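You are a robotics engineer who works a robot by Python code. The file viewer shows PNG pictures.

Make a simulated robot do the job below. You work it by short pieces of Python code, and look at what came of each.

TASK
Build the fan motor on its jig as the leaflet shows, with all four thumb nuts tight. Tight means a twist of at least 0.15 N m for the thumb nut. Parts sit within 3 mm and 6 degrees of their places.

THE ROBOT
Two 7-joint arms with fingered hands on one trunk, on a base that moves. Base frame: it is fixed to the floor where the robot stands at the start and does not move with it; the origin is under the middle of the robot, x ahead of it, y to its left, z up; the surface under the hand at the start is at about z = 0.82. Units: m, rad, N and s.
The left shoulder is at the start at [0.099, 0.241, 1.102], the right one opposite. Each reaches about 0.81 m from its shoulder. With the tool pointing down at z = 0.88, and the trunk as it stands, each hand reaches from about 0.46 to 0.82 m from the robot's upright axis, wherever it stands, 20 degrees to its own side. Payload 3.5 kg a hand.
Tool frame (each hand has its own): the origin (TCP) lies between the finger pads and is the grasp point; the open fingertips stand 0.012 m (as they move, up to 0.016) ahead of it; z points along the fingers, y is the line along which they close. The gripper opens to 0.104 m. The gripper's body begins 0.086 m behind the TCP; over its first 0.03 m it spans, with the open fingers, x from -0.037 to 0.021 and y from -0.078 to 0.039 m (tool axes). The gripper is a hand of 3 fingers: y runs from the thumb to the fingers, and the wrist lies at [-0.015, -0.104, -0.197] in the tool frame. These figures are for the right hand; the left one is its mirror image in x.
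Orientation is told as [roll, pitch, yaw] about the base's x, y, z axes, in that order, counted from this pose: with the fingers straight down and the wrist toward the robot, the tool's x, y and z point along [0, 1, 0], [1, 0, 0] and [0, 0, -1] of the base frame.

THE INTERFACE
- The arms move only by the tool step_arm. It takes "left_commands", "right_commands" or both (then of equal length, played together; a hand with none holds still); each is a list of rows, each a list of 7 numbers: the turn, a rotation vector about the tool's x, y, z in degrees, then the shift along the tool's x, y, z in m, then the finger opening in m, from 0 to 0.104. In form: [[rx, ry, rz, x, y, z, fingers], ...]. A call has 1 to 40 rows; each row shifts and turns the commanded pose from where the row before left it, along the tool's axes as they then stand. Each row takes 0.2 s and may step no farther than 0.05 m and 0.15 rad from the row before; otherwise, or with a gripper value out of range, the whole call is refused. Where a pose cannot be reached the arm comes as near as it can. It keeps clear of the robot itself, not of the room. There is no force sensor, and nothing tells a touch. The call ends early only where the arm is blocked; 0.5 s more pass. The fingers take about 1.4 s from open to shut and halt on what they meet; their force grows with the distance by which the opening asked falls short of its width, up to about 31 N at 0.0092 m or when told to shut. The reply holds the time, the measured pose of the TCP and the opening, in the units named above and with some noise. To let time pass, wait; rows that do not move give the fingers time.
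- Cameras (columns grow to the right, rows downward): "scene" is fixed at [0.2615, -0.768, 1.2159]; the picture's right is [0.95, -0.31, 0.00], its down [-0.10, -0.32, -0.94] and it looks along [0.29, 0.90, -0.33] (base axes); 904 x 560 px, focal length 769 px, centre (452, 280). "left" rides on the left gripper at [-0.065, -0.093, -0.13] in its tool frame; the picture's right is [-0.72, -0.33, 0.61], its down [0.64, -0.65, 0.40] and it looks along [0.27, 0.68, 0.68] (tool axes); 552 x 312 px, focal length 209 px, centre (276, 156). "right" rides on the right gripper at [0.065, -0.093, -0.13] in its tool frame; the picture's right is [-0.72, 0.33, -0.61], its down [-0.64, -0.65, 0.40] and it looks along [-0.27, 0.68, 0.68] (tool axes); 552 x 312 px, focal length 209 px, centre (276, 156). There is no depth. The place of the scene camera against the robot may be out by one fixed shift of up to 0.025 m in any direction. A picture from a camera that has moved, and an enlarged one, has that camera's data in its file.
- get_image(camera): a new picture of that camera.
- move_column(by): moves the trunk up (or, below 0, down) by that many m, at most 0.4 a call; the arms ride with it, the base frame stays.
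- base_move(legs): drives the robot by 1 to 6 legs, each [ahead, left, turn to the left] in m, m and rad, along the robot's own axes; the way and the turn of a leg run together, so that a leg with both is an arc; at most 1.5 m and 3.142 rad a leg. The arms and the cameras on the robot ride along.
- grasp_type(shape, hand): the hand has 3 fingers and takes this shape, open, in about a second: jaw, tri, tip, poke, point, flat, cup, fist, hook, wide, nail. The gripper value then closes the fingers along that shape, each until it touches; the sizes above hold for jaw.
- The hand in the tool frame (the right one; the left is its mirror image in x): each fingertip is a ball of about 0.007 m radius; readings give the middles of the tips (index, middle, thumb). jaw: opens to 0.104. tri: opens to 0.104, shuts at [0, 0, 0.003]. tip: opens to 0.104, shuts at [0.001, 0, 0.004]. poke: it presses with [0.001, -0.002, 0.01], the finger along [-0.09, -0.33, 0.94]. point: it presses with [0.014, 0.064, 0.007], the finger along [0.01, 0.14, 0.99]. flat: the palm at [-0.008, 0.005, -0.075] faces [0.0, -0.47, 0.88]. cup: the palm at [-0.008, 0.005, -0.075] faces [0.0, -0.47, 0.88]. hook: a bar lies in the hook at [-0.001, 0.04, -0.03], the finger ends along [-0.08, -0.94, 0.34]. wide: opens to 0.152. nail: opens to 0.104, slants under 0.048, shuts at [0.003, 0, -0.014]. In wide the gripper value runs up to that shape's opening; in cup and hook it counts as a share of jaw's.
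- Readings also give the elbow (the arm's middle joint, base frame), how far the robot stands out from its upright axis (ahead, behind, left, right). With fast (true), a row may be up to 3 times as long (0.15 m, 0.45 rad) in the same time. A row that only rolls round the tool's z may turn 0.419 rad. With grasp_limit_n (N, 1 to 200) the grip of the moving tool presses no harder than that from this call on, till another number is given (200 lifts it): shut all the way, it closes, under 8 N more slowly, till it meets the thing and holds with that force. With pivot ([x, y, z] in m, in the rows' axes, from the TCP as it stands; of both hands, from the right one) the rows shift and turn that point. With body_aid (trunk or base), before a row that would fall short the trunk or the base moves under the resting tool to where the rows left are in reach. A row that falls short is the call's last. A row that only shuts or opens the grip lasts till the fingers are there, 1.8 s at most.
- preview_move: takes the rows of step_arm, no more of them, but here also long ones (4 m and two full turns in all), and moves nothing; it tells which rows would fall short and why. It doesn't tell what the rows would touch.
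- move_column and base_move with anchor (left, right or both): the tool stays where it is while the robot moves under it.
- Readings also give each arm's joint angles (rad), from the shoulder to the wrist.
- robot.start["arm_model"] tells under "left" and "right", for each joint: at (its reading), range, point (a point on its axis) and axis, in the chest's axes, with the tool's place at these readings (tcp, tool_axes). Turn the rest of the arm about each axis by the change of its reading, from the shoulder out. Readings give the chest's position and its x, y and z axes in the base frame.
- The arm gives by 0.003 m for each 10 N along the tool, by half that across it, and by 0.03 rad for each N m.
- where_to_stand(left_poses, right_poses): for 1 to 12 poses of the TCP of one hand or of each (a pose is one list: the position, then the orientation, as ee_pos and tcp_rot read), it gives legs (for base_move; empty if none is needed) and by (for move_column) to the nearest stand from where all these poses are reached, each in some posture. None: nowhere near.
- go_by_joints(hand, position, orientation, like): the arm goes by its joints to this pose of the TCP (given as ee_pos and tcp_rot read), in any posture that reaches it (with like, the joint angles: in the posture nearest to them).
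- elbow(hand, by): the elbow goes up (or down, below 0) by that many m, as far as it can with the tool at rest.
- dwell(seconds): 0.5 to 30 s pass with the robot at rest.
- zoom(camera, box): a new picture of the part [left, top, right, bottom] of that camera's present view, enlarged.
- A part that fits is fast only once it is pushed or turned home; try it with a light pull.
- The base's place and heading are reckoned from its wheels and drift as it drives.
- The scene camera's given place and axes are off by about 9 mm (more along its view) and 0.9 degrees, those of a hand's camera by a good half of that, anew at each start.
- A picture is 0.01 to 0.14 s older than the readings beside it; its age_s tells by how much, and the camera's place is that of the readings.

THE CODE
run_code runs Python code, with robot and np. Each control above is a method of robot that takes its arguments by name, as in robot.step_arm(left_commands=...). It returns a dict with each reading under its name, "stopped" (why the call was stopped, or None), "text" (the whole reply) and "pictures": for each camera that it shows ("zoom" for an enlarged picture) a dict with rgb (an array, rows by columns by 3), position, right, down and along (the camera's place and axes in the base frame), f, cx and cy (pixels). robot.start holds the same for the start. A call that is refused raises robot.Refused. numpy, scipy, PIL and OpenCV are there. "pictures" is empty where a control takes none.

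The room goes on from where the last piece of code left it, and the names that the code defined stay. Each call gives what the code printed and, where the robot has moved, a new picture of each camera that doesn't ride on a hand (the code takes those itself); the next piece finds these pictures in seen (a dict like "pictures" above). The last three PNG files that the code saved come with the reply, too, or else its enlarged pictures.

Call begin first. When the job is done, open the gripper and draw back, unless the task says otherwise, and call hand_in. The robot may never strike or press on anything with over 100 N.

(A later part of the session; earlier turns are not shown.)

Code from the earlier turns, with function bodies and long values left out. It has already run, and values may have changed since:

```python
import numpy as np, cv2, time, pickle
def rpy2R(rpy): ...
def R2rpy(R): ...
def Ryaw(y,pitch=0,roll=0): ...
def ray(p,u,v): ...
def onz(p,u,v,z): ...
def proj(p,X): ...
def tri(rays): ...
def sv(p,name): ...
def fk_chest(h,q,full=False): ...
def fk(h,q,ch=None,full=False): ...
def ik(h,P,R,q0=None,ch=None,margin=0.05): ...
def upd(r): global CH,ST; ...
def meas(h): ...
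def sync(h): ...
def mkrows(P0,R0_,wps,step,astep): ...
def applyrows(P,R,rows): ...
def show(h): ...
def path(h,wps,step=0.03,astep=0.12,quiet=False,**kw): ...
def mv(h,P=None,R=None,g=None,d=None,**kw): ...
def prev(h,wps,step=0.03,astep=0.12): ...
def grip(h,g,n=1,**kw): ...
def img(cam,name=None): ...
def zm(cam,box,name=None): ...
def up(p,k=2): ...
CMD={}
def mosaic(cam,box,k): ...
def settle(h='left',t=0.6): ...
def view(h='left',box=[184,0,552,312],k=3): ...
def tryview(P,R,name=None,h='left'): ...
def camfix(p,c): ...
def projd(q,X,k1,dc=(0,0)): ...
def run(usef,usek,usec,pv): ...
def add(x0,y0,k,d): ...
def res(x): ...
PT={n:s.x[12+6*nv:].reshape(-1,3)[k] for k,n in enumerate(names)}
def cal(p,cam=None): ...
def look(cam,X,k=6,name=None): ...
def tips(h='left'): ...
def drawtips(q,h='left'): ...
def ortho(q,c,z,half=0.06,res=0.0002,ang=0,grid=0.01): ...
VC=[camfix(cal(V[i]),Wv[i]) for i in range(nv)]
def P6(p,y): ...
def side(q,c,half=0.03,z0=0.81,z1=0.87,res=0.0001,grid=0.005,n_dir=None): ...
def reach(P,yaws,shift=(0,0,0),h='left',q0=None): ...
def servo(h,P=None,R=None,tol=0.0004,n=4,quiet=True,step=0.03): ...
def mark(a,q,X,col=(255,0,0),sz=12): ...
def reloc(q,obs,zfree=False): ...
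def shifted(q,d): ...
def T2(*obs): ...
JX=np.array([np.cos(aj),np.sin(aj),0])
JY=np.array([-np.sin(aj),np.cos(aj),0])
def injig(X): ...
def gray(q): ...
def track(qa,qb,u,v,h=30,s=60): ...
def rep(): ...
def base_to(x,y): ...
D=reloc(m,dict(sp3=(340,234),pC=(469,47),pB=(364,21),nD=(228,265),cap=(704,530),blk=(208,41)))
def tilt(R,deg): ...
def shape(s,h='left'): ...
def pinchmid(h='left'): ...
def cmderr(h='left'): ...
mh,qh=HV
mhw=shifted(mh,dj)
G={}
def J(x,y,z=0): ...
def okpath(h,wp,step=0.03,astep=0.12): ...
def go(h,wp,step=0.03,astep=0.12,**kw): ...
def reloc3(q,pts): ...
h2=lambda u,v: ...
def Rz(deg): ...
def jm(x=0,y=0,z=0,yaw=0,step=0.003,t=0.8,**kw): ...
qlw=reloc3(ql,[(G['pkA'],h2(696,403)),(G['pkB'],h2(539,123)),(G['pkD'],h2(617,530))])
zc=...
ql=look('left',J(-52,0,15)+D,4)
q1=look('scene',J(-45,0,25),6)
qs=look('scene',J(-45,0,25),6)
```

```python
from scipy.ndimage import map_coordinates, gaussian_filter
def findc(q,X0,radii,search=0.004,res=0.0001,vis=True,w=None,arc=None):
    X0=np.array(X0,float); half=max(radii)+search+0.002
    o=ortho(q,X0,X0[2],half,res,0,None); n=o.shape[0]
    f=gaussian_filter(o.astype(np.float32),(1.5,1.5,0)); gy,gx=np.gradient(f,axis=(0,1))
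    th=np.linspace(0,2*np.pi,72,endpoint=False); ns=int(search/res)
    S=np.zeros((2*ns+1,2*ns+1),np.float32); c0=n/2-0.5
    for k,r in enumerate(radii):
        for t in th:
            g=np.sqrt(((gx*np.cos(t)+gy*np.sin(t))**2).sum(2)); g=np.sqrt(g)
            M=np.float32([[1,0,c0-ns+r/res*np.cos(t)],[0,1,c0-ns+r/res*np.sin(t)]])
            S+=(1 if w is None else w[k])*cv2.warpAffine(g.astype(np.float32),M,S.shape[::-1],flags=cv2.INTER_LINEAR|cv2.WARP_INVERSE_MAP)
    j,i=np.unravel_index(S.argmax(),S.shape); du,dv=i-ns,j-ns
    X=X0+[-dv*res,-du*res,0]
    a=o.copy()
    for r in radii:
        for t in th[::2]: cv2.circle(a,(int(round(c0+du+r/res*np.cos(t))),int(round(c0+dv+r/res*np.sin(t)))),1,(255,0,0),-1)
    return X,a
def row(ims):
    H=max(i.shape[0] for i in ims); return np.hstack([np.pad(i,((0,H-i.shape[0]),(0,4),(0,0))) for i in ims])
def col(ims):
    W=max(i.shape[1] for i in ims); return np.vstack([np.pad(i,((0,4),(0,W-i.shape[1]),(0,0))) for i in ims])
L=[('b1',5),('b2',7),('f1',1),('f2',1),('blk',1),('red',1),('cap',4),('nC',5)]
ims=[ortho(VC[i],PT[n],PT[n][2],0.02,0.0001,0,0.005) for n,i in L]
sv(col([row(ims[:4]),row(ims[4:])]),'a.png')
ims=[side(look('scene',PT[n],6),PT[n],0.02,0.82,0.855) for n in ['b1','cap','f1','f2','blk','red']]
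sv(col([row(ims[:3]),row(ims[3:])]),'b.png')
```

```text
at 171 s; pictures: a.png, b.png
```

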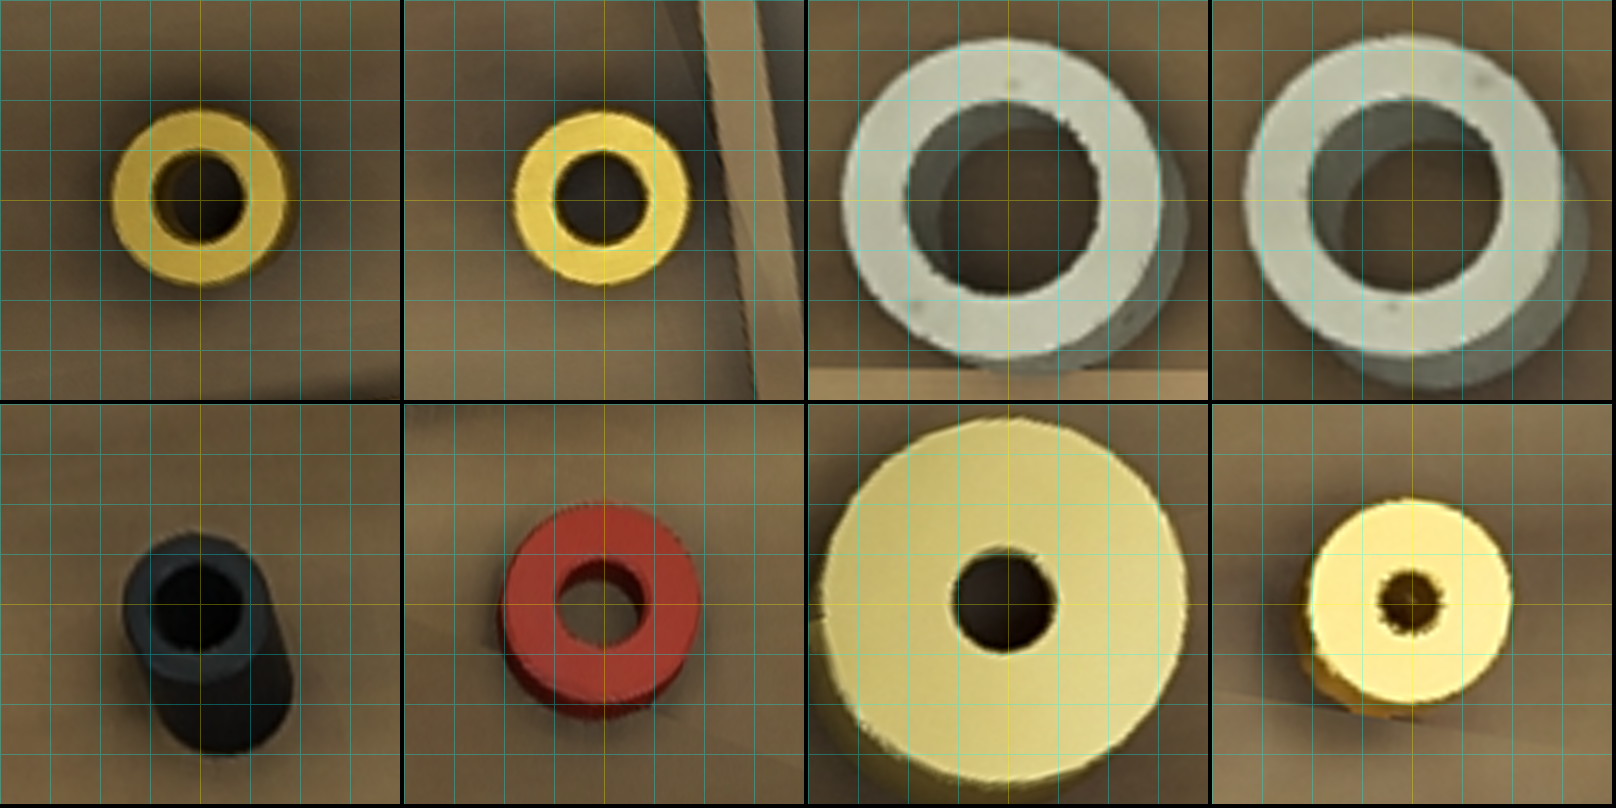

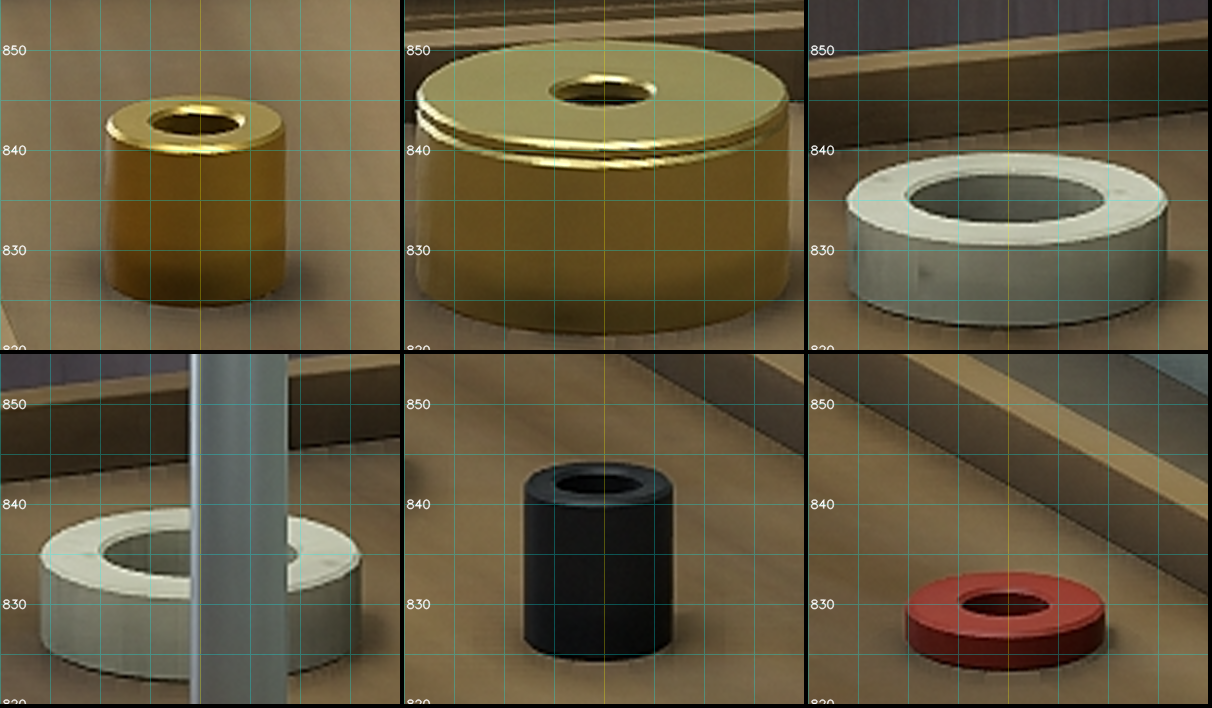

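```python
def gripc(r,s=0.0092):
    rho=r+0.007; return np.array([0,(rho-np.sqrt(rho**2-s**2))/2,0.004])
def opening(r,s=0.0092):
    rho=r+0.007; return rho+np.sqrt(rho**2-s**2)-0.014
def locate(name,radii,k=5,search=0.005):
    ql=look('left',PT[name]+D,k); X,a=findc(ql,PT[name]+D,radii,search)
    return ql,X,a
go('left',[((0.44,0.1,1.02),-75),((0.33,0.40,1.0),-82)])
shape('tri'); grip('left',0.032); print(ST['left_fingertips'],ST['left_grip_width'])
Rg=Ryaw(-82); gc=gripc(0.009)
tg=PT['b1']+D+[0,0,-0.0025]-Rg@gc
go('left',[(tg+[0,0,0.025],Rg)],step=0.02); settle()
ql,X,a=locate('b1',[0.0087,0.0048]); P,R=meas('left'); print('part-gripcentre',(X-(P+R@gc))*1000,'D now',(X-PT['b1'])*1000)
qs=look('scene',PT['b1']+[0,0,0.02],6)
sv(row([drawtips(ql),a]),'a.png'); sv(drawtips(shifted(qs,-(X-PT['b1']))),'b.png')
```

```text
l p [0.333  0.3997 1.0012] rpy [  0.2  -0.2 -82.3] w 0.046 err mm [ 3.  -0.3  1.2] deg [-0.2  -0.26 -0.28] t 175.1
[[-0.0089, 0.0219, 0.0043], [0.0085, 0.0221, 0.0042], [-0.0004, -0.0239, 0.003]] 0.0326
l p [0.2503 0.4618 0.8664] rpy [  0.1   0.  -82.3] w 0.0333 err mm [ 3.4  1.1 -2.2] deg [ 0.02 -0.11 -0.28] t 180.2
part-gripcentre [ -2.0952  -4.2148 -20.5473] D now [ 3.1933 -6.1916  0.    ]
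at 181 s; pictures: scene, a.png, b.png
```

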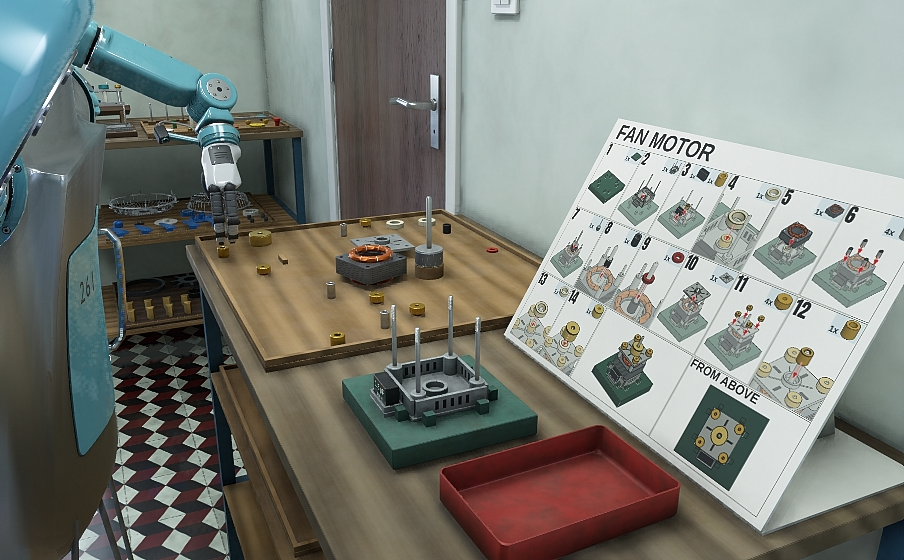

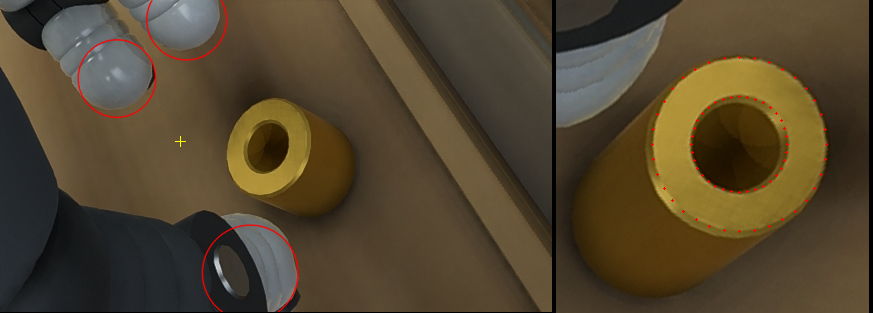

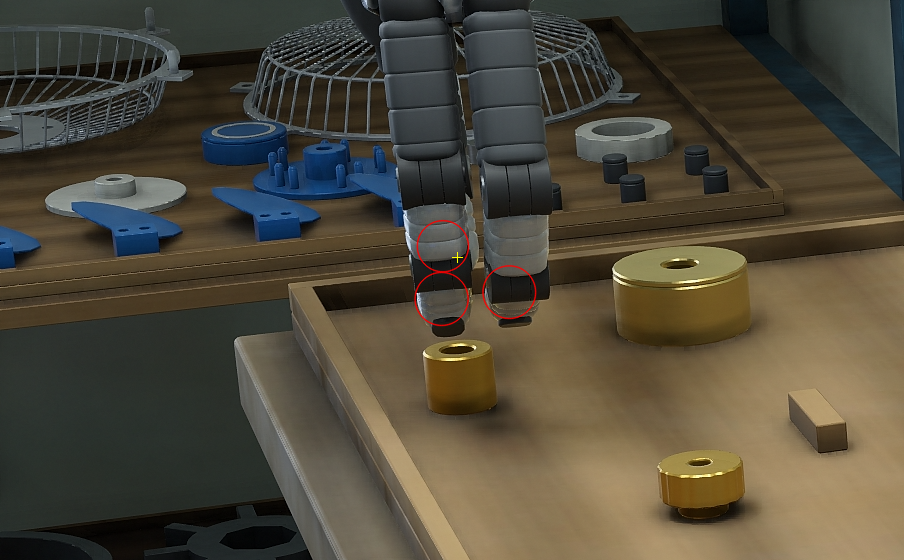

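```python
dd=X-(P+R@gc); mv('left',d=[dd[0],dd[1],0],quiet=True); mv('left',d=[0,0,dd[2]-0.003],step=0.006); settle()
ql,X1,a1=locate('b1',[0.0087,0.0048],search=0.007); P,R=meas('left'); print('before',R.T@(X1-P)*1000,'D now',(X1-PT['b1'])*1000)
qs1=look('scene',PT['b1']+[0,0,0.01],6)
grip('left',0.0,grasp_limit_n=8); settle(); show('left'); print(ST['left_fingertips'])
ql2,X2,a2=locate('b1',[0.0087,0.0048],search=0.007); P,R=meas('left'); print('after',R.T@(X2-P)*1000,'D now',(X2-PT['b1'])*1000)
qs2=look('scene',PT['b1']+[0,0,0.01],6)
sv(col([row([drawtips(ql),a1]),row([drawtips(ql2),a2])]),'a.png'); sv(row([qs1['rgb'][:,250:650],qs2['rgb'][:,250:650]]),'b.png')
```

```text
l p [0.2481 0.4573 0.8453] rpy [  0.1   0.  -82.3] w 0.0333 err mm [3.3 0.8 0.2] deg [ 0.01 -0.06 -0.28] t 182.4
before [-0.6558 -1.8502  3.2526] D now [ 2.1933 -3.6916  0.    ]
l p [0.2481 0.4573 0.8455] rpy [  0.1   0.1 -82.3] w 0.01 err mm [3.3 0.8 0.4] deg [ 0.13 -0.1  -0.28] t 185.1
[[-0.0084, 0.009, 0.0042], [0.0093, 0.0124, 0.0043], [0.0006, -0.0152, 0.0027]]
after [ 0.6423 -0.2611  3.352 ] D now [ 3.5933 -5.0916  0.    ]
at 185 s; pictures: scene, a.png, b.png
```

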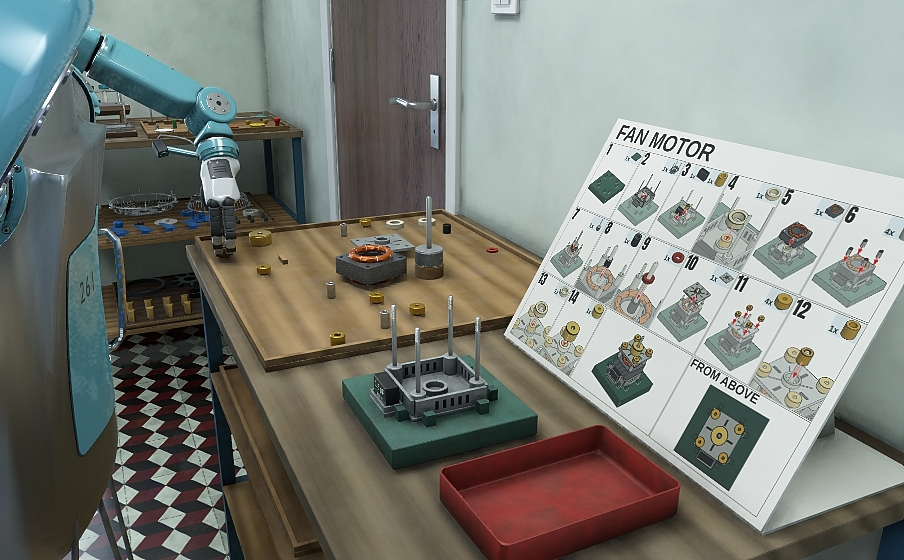

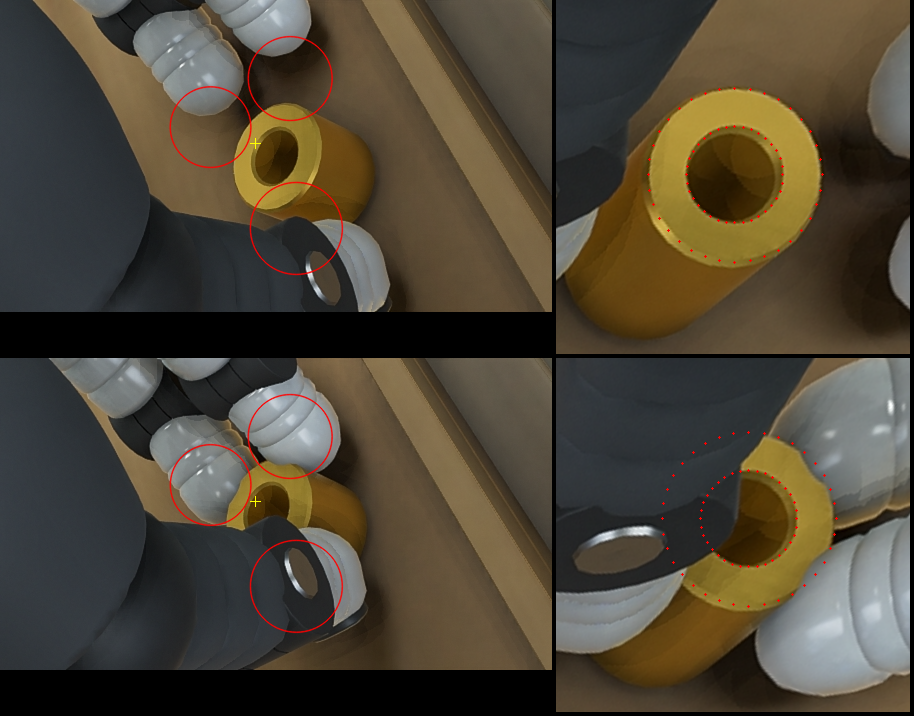

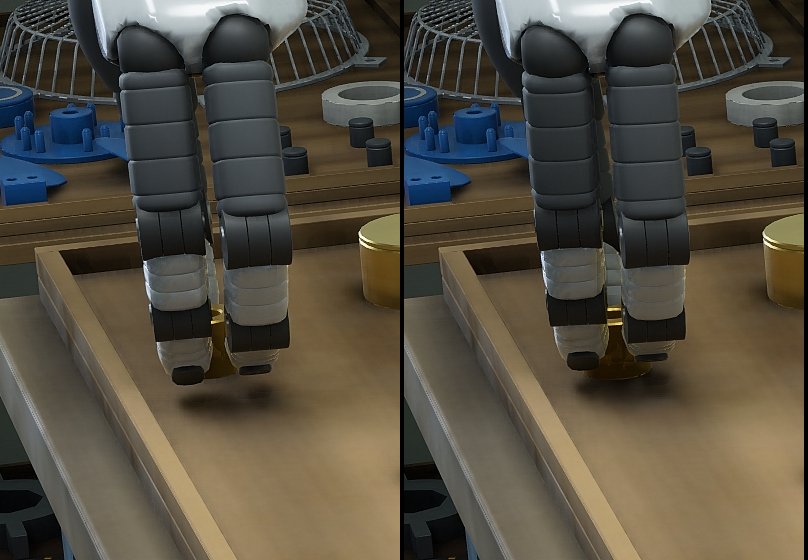

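```python
mv('left',d=[0,0,0.02],step=0.005); print(ST['left_fingertips'])
mv('left',d=[0,0,0.12])
go('left',[((0.44,0.15,1.0),-70),(J(0,0,130)+D,7.9)]); settle(); print(ST['left_fingertips'],ST['left_joint angles'])
P,R=meas('left'); Xt=P+R@[0.001,0,0.003]
ql=look('left',Xt,5); qs=look('scene',Xt-D,6)
sv(up(ql),'a.png'); sv(qs,'b.png')
```

```text
l p [0.2486 0.4585 0.864 ] rpy [  0.1   0.  -82.3] w 0.011 err mm [ 3.8  2.  -1.1] deg [ 0.02 -0.11 -0.28] t 186.4
[[-0.008, 0.009, 0.0026], [0.0093, 0.0124, 0.0043], [0.0, -0.0139, 0.0029]]
l p [0.2474 0.4567 0.9843] rpy [  0.1   0.1 -82.3] w 0.0091 err mm [ 2.6  0.2 -0.8] deg [ 0.13 -0.1  -0.28] t 187.7
l p [ 0.4372 -0.1203  0.9696] rpy [0.1 0.  7.6] w 0.0098 err mm [-1.6 -1.5 -1.8] deg [ 0.11  0.02 -0.28] t 194.4
[[-0.008, 0.0093, 0.0044], [0.0081, 0.0118, 0.003], [0.0, -0.0139, 0.0029]] [2.009, -0.105, -1.55, 1.655, 1.162, -1.745, 1.84]
at 195 s; pictures: scene, a.png, b.png
```

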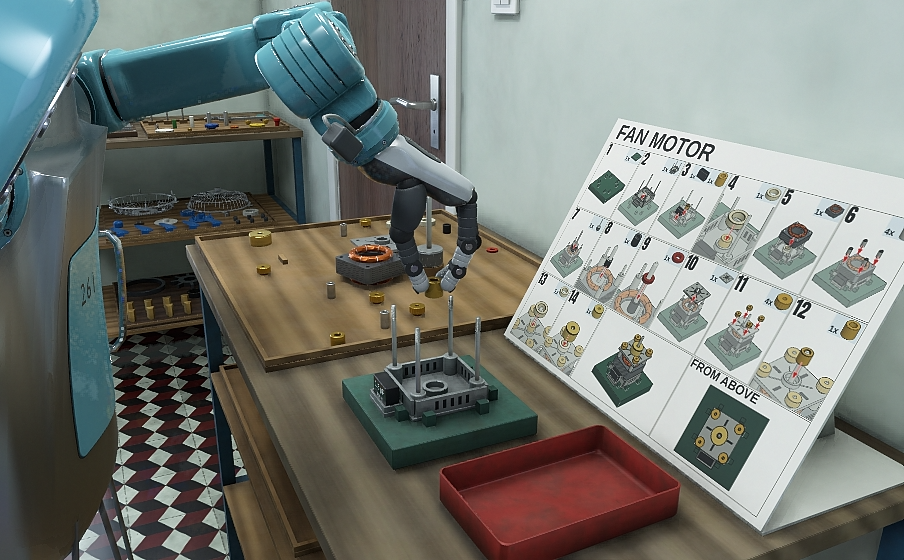

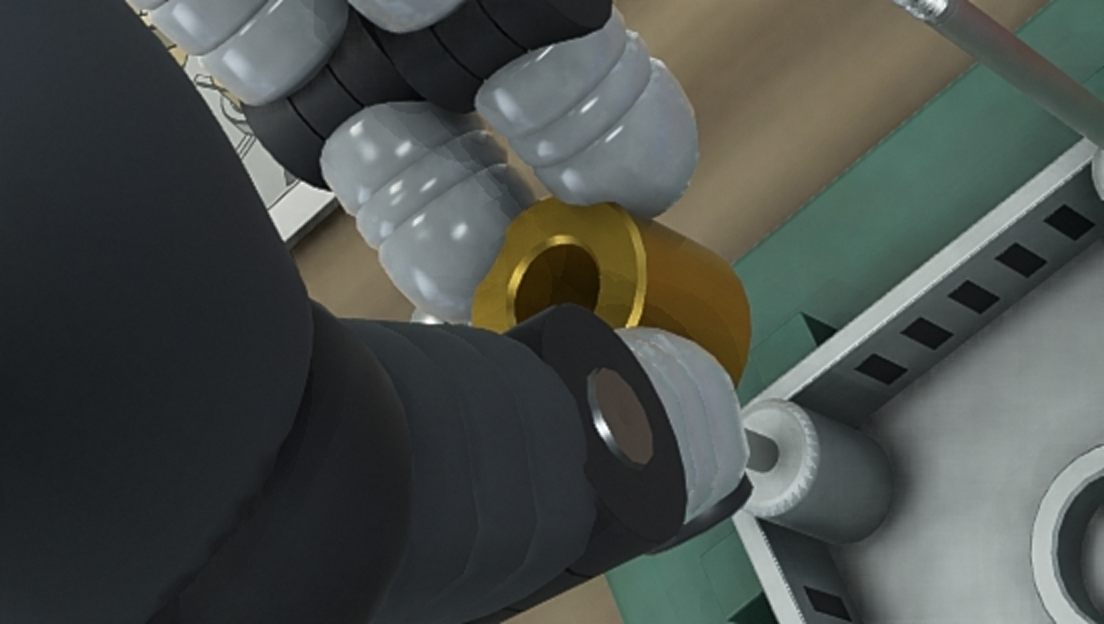

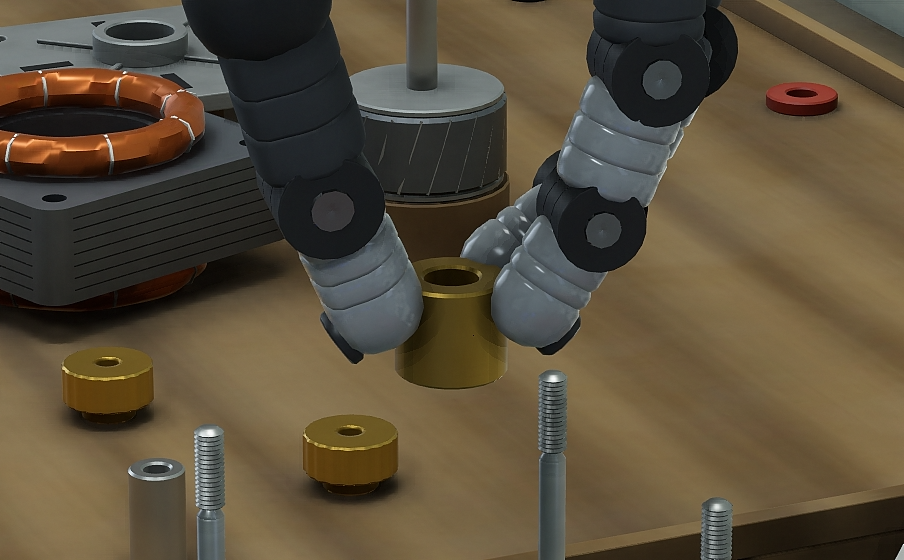

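```python
def trib(ql,qs,Xg,radii,search=0.004,it=2):
    """centre of a horizontal circle seen by two cameras (world frame cams), with height refined"""
    X=np.array(Xg,float)
    for i in range(it):
        Xa,a=findc(ql,X,radii,search); Xb,b=findc(qs,X,radii,search)
        X,e=tri([ray(ql,*proj(ql,Xa)),ray(qs,*proj(qs,Xb))]); search=0.0015
    return X,round(max(e)*2000,2),row([a,b])
mv('left',d=[0.002,0.001,0],quiet=True)
mv('left',d=[0,0,-0.05],step=0.012)
mv('left',d=[0,0,-0.039],step=0.008); settle()
P,R=meas('left'); Xt=P+R@[0.001,0,0.003]
ql=look('left',Xt-[0,0,0.01],5); qs=look('scene',J(0,0,28),6)
sv(up(ql),'a.png'); sv(qs,'b.png')
```

```text
l p [ 0.4392 -0.1167  0.9185] rpy [ 0.1 -0.1  7.5] w 0.0104 err mm [-1.6  1.1 -2.9] deg [ 0.07 -0.11 -0.39] t 196.8
l p [ 0.4402 -0.1182  0.8812] rpy [ 0.1 -0.1  7.5] w 0.0104 err mm [-0.6 -0.4 -1.2] deg [ 0.07 -0.11 -0.39] t 198.3
at 199 s; pictures: scene, a.png, b.png
```

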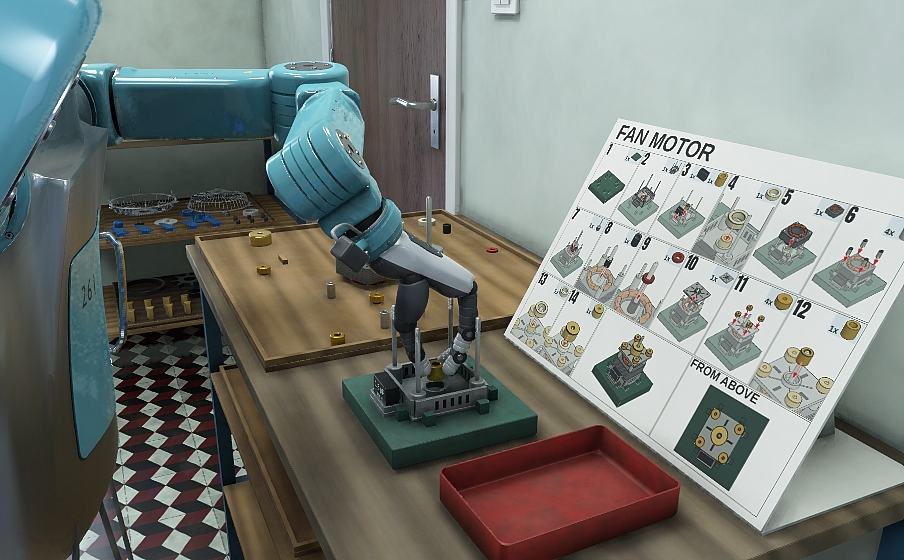

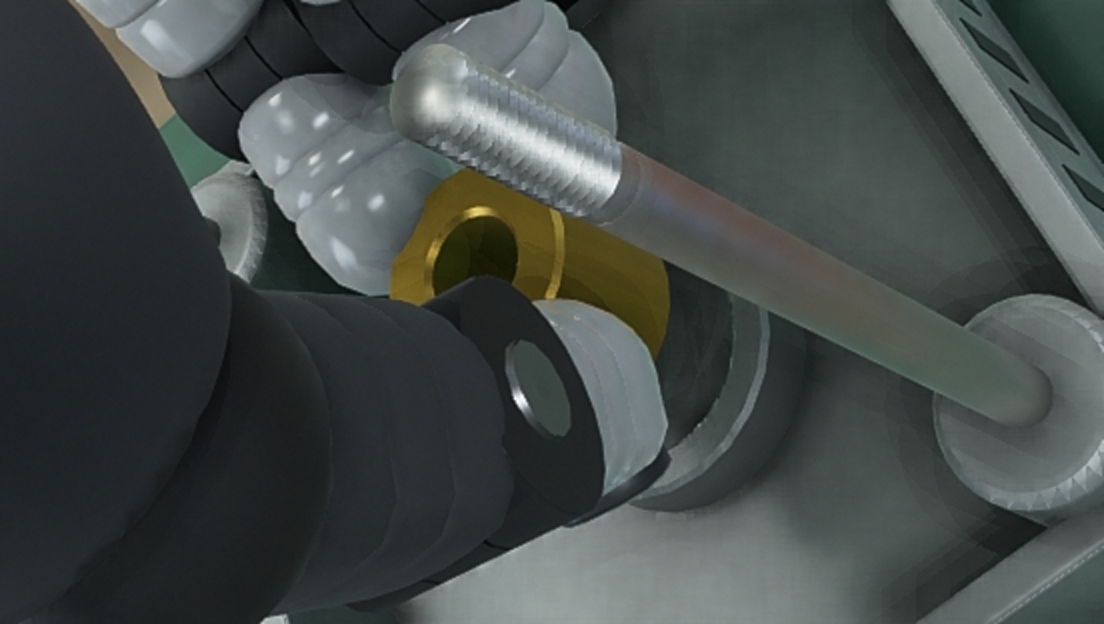

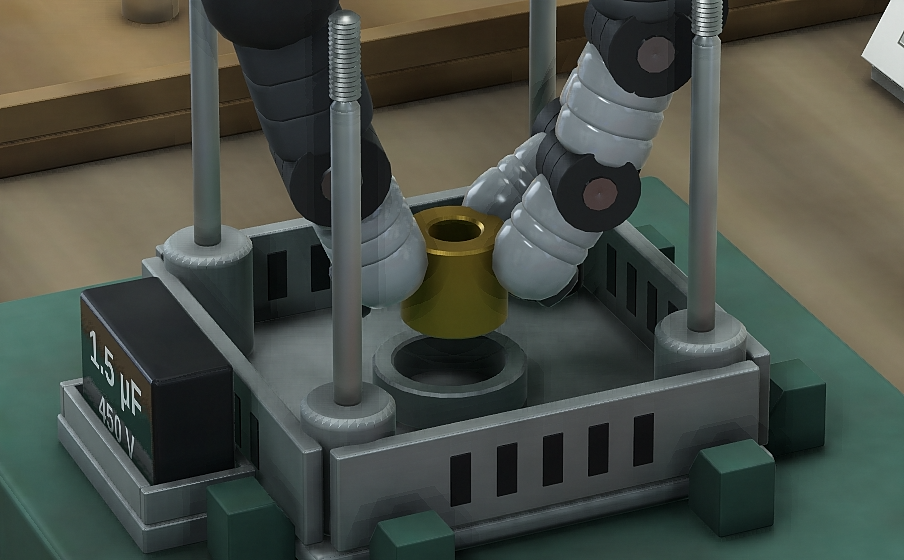

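```python
Xr,a0=findc(qh,G['ring'],[0.0096,0.0127],0.002); Xr2,a1=findc(mhw,G['ring'],[0.0096,0.0127],0.002); print(injig(Xr),injig(Xr2))
RING,e,_=trib(mhw,qh,G['ring'],[0.0096,0.0127],0.002); print(injig(RING),e)
Xl,a2=findc(ql,RING+D,[0.0096,0.0127],0.005); print((Xl-RING)*1000)
qlw=shifted(ql,Xl-RING)
X,e,a3=trib(qlw,qs,Xt-(Xl-RING),[0.0084,0.0048,0.0043]); print(injig(X),e,(X-RING)*1000)
print(proj(qlw,G['bB'])*2,proj(qlw,G['tB'])*2)
sv(col([row([a0,a1,a2]),a3]),'a.png')
```

```text
[-1.  -1.2 13.6] [-0.   1.  13.6]
[ 0.1  0.8 12.5] 0.63
[ 3.7933 -2.0916  0.    ]
[ 0.7  0.5 36.6] 0.08 [ 0.6694 -0.2421 24.123 ]
[1015.7204  390.81  ] [417.922   91.1963]
at 199 s; pictures: a.png
```

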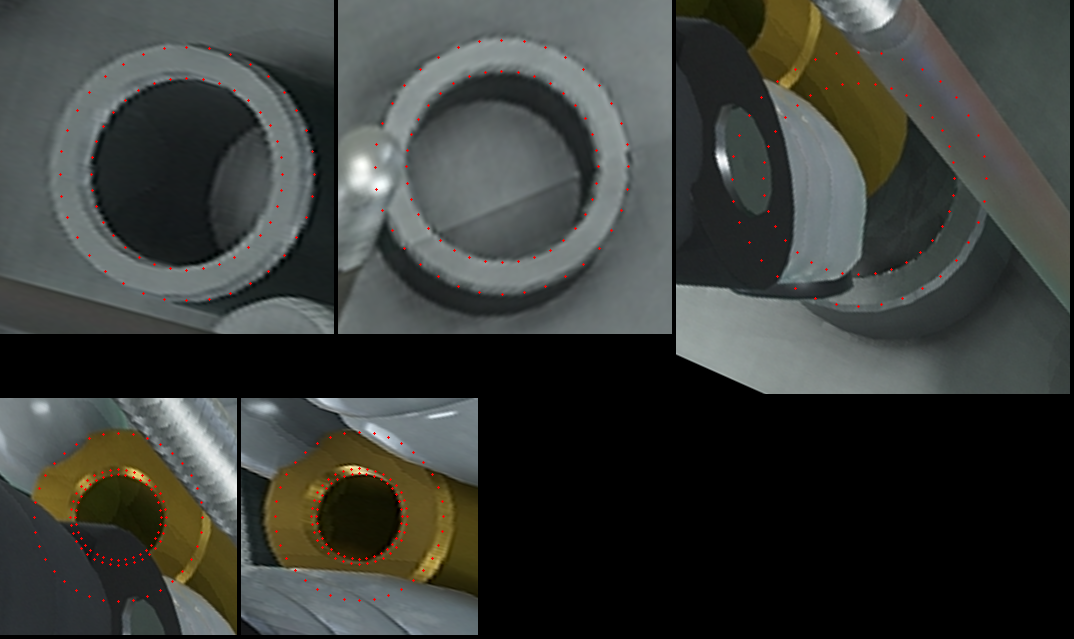

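```python
mv('left',d=[-0.0007,0.00025,-0.006],step=0.002); settle(t=0.8)
def meas_b(ref,refr,zrel,radii):
    P,R=meas('left')
    ql=look('left',ref+D+[0,0,zrel/2],5); qs=look('scene',ref+[0,0,zrel/2],6)
    Xl,a2=findc(ql,ref+D,refr,0.005); qlw=shifted(ql,Xl-ref)
    X,e,a3=trib(qlw,qs,ref+[0,0,zrel],radii,0.003); print('off mm',np.round((X-ref)*1000,2),e,'D',np.round((Xl-ref)*1000,1))
    sv(col([row([ql['rgb'],a2,a3]),qs['rgb']]),'a.png'); return X-ref
o=meas_b(RING,[0.0096,0.0127],0.018,[0.0084,0.0048,0.0043])
```

```text
l p [ 0.4383 -0.118   0.8752] rpy [ 0.1 -0.1  7.5] w 0.0104 err mm [-1.8 -0.4 -1.2] deg [ 0.07 -0.11 -0.39] t 199.8
off mm [ 0.75  1.06 19.  ] 2.58 D [ 0.3 -3.4  0. ]
at 201 s; pictures: scene, a.png
```

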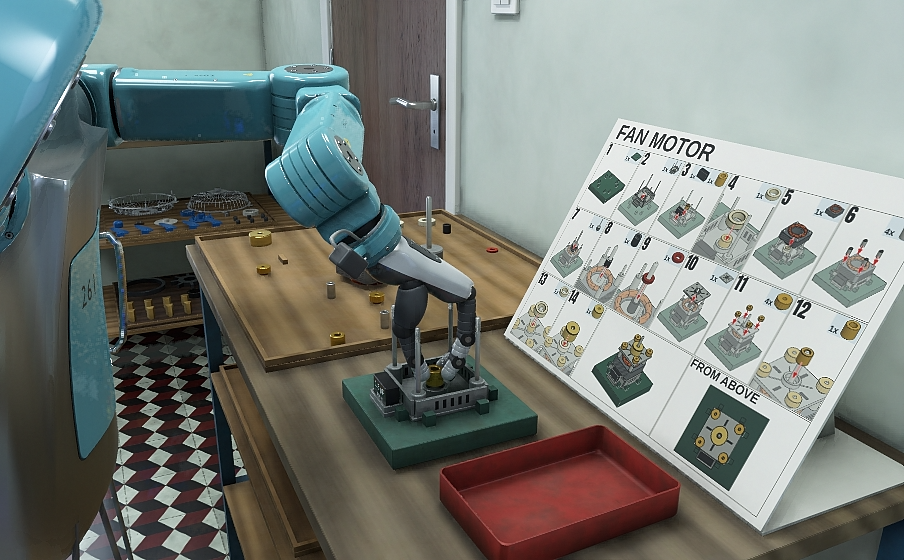

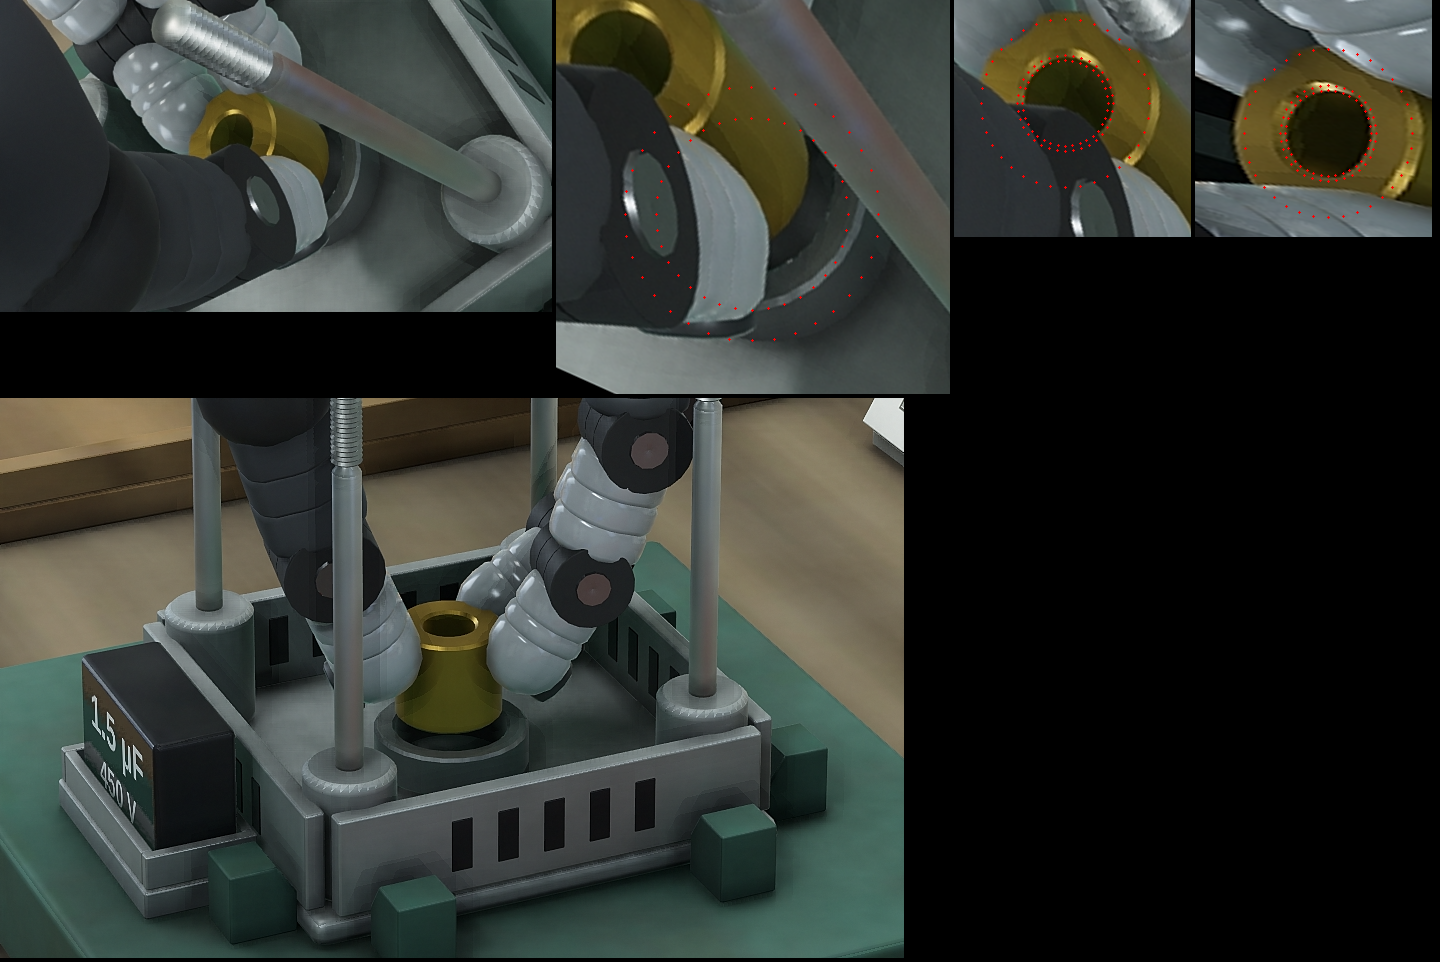

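```python
ims=[]
for dz in (0.003,0.002,0.002):
    mv('left',d=[0,0,-dz],step=0.001); settle()
    ims.append(look('scene',RING+[0,0,0.009],6)['rgb'][130:430,300:600])
ql=look('left',RING+D+[0,0,0.008],5)
sv(col([up(dict(rgb=row(ims)),1.5),ql['rgb']]),'a.png')
```

```text
l p [ 0.4393 -0.1171  0.871 ] rpy [ 0.1 -0.1  7.5] w 0.0104 err mm [-0.8  0.5 -2.4] deg [ 0.07 -0.11 -0.39] t 201.5
l p [ 0.439  -0.1174  0.87  ] rpy [ 0.1 -0.1  7.5] w 0.0094 err mm [-1.1  0.2 -1.4] deg [ 0.07 -0.11 -0.39] t 203.1
l p [ 0.4393 -0.1181  0.8677] rpy [ 0.  -0.1  7.5] w 0.0094 err mm [-0.8 -0.5 -1.7] deg [ 0.02 -0.11 -0.39] t 204.5
at 205 s; pictures: scene, a.png
```

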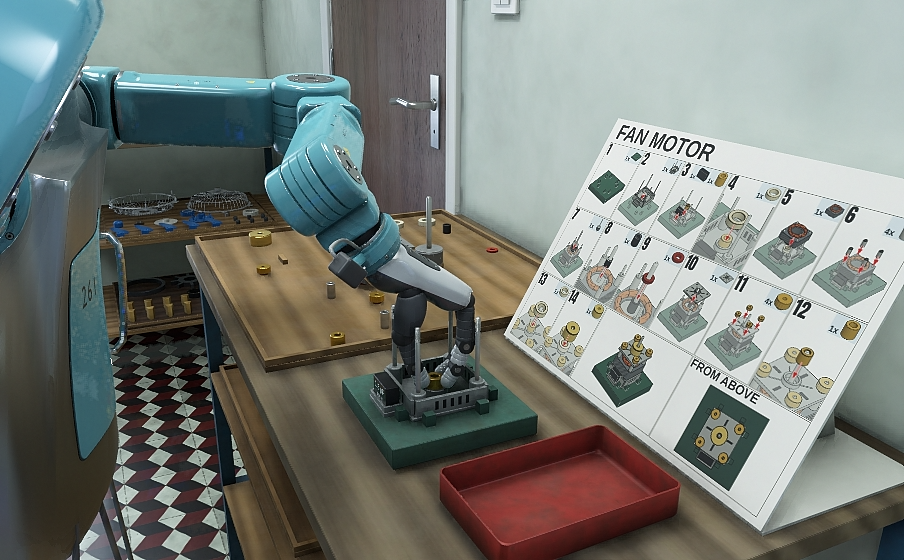

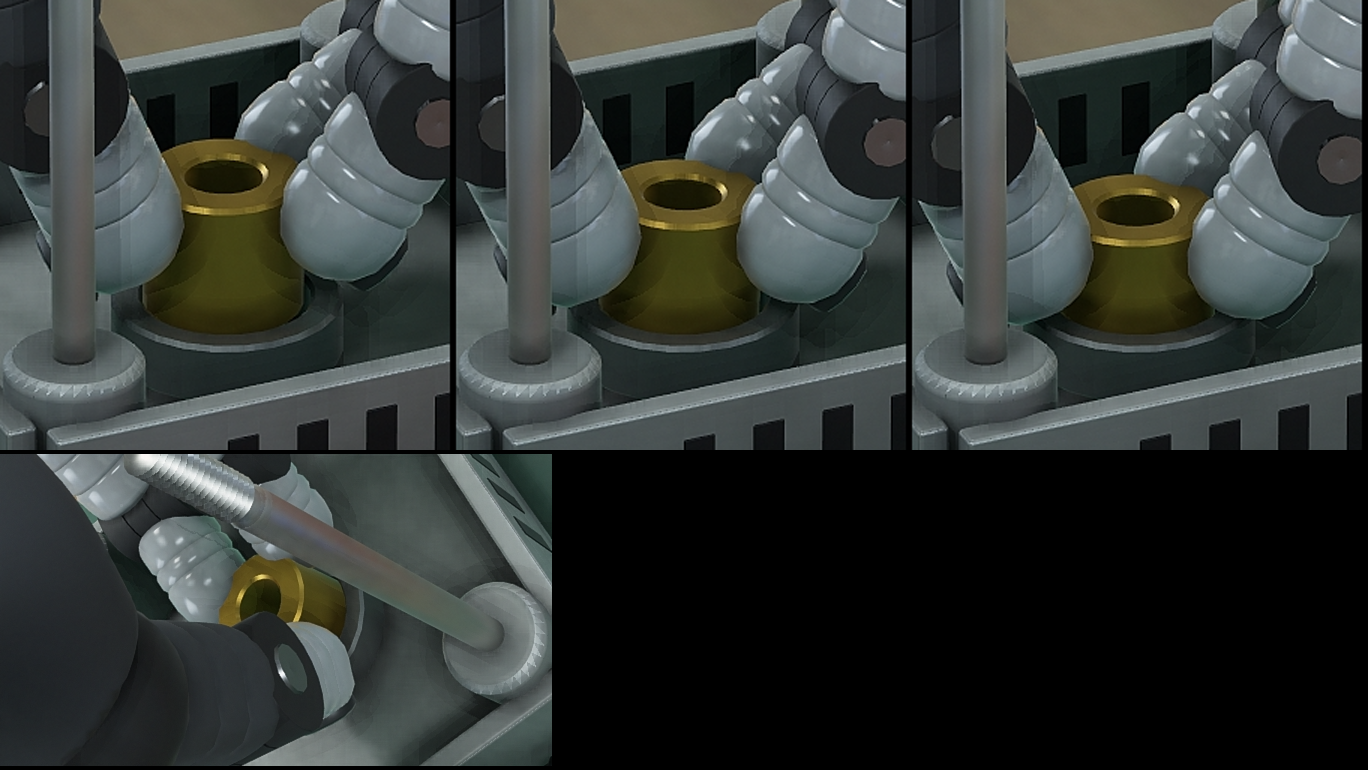

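```python
grip('left',0.024); settle()
mv('left',d=[0,0,0.02],step=0.005); settle()
qs=look('scene',RING+[0,0,0.009],6)
sv(row([side(qs,RING,0.02,0.84,0.875,0.00007)]),'a.png')
mv('left',d=[0,0,0.10],step=0.015)
```

```text
l p [ 0.4392 -0.1176  0.8866] rpy [ 0.  -0.1  7.5] w 0.0226 err mm [-0.9 -0.  -2.8] deg [ 0.01 -0.06 -0.39] t 207.9
l p [ 0.4384 -0.118   0.9884] rpy [ 0.  -0.1  7.5] w 0.0226 err mm [-1.7 -0.4 -1. ] deg [ 0.01 -0.06 -0.39] t 210.5
at 211 s; pictures: scene, a.png
```

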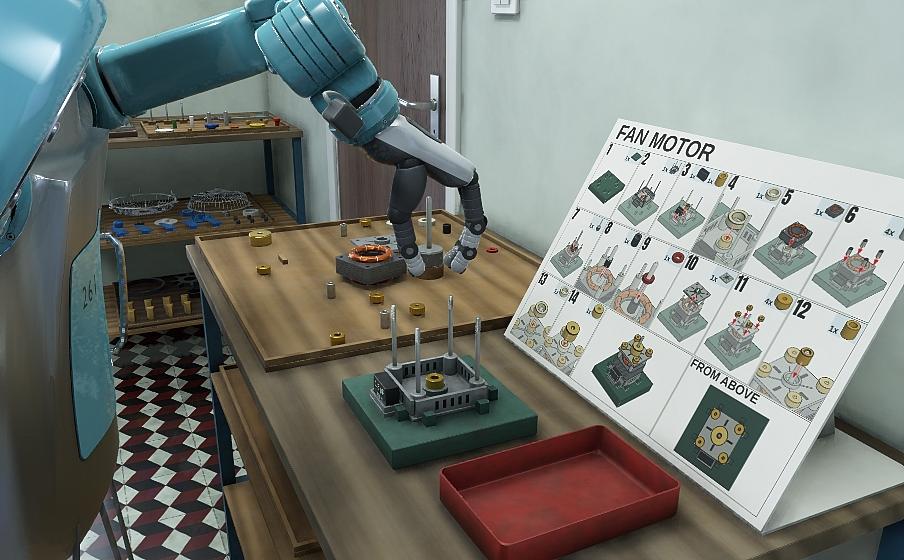

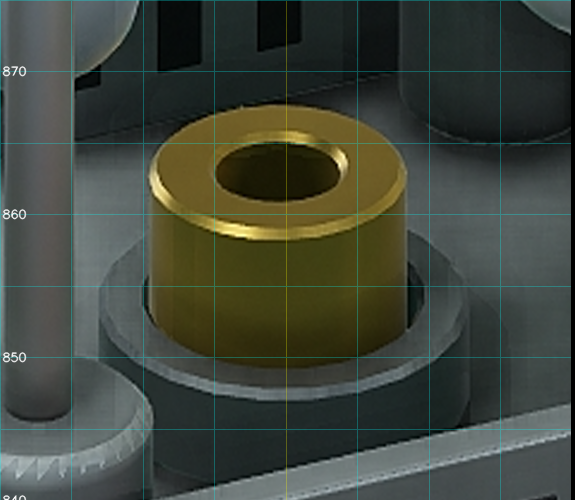

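```python
def approach(name,r,radii,yaw,hover=0.025,open_extra=0.014,zc=None,k=5):
    """hover over the part, find it, centre over it; returns height of TCP reading above part top"""
    Rg=Ryaw(yaw) if np.isscalar(yaw) else yaw
    gc=np.array([0.0005,0.0,0])
    tg=PT[name]+D+[0,0,hover]-Rg@gc
    go('left',[(tg+[0,0,0.04],Rg)],quiet=True); go('left',[(tg,Rg)],step=0.012,quiet=True); settle()
    ql,X,a=locate(name,radii,k); P,R=meas('left'); dd=X-(P+R@gc)
    print('part-grip mm',np.round(dd*1000,1),'D',np.round((X-PT[name])*1000,1),'E',np.round(cmderr()*1000,1))
    mv('left',d=[dd[0],dd[1],0],quiet=True)
    return row([ql['rgb'],a])
grip('left',0.046)
go('left',[((0.47,0.1,1.02),0),((0.46,0.42,1.02),20)])
a=approach('f1',0.016,[0.0158,0.0098],30,hover=0.03,k=4); settle(); show('left')
qs=look('scene',PT['f1']+[0,0,0.015],6)
sv(col([a,drawtips(shifted(qs,-D))]),'a.png')
```

```text
l p [0.4594 0.4196 1.0192] rpy [-0.3 -0.2 19.4] w 0.0444 err mm [-0.6 -0.4 -0.8] deg [-0.21 -0.26 -0.58] t 215.8
part-grip mm [ -4.1   2.2 -27.8] D [ 3.7 -2.   0. ] E [ 5.8 -0.7 -2.2]
l p [0.5555 0.5586 0.8632] rpy [ 0.1  0.1 29.9] w 0.0444 err mm [ 5.4 -0.4 -1.8] deg [ 0.02  0.08 -0.15] t 220.8
at 221 s; pictures: scene, a.png
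```

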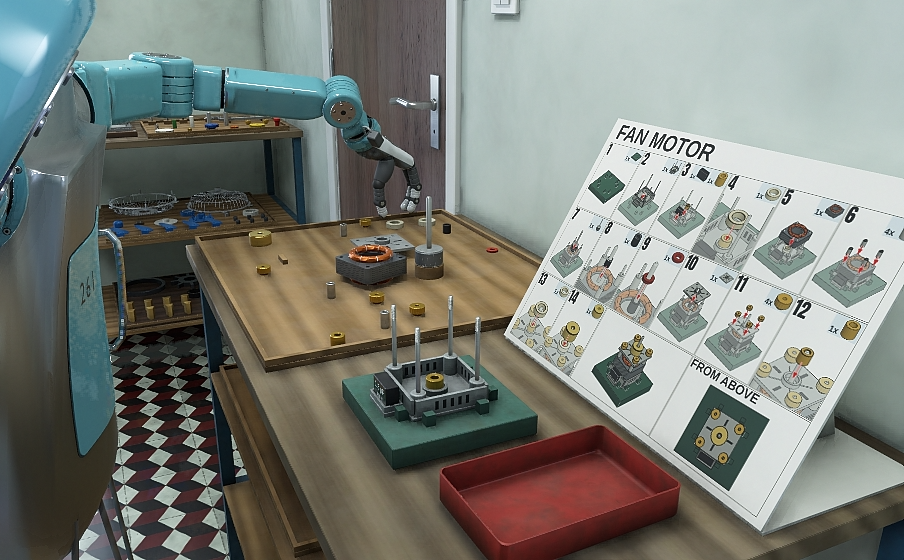

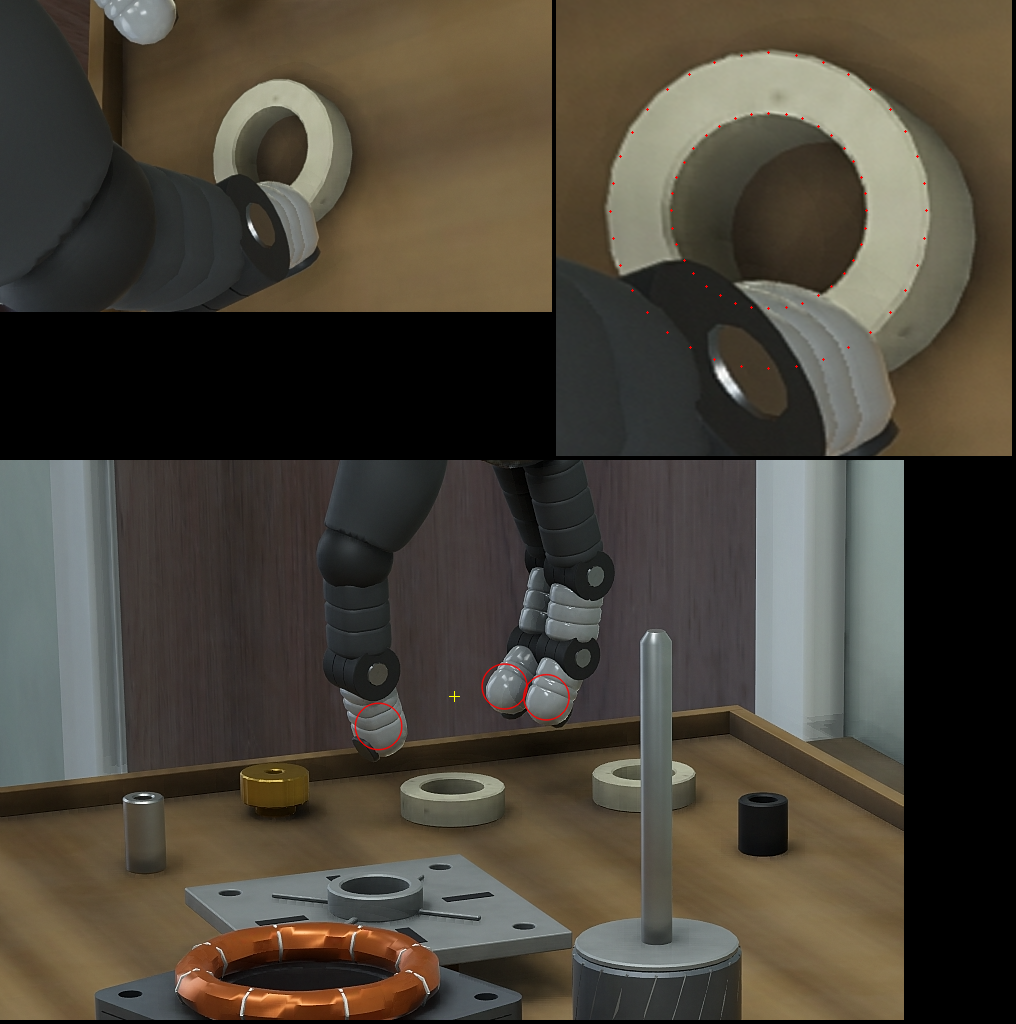

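```python
CMD['left']=(CMD['left'][0]+[0.005,-0.0004,-0.0015],Rz(-0.3)@CMD['left'][1])
mv('left',d=[0,0,-0.018],step=0.006); settle(); ims=[]
for dz in (0,0.0025,0.0015,0.0015):
    mv('left',d=[0,0,-dz],step=0.0015); settle()
    qs=look('scene',PT['f1']+[0,0,0.01],6); ims.append(up(dict(rgb=qs['rgb'][200:370,310:610]),2))
sv(col([row(ims[:2]),row(ims[2:])]),'a.png')
```

```text
l p [0.5543 0.5605 0.8473] rpy [ 0.1  0.1 29.9] w 0.0444 err mm [-0.8  1.9  1.8] deg [0.02 0.08 0.15] t 221.7
l p [0.554  0.5604 0.8473] rpy [ 0.1  0.1 29.9] w 0.0444 err mm [-1.1  1.8  1.8] deg [0.02 0.08 0.15] t 222.6
l p [0.5528 0.5598 0.8445] rpy [ 0.1  0.1 29.9] w 0.0444 err mm [-2.3  1.2  1.5] deg [0.02 0.08 0.15] t 223.9
l p [0.5529 0.5605 0.8427] rpy [ 0.1  0.1 29.9] w 0.0444 err mm [-2.2  1.9  1.2] deg [0.07 0.11 0.15] t 225.1
l p [0.5517 0.5599 0.8408] rpy [ 0.1  0.1 29.9] w 0.0444 err mm [-3.4  1.3  0.8] deg [0.02 0.08 0.15] t 226.0
at 227 s; pictures: scene, a.png
```

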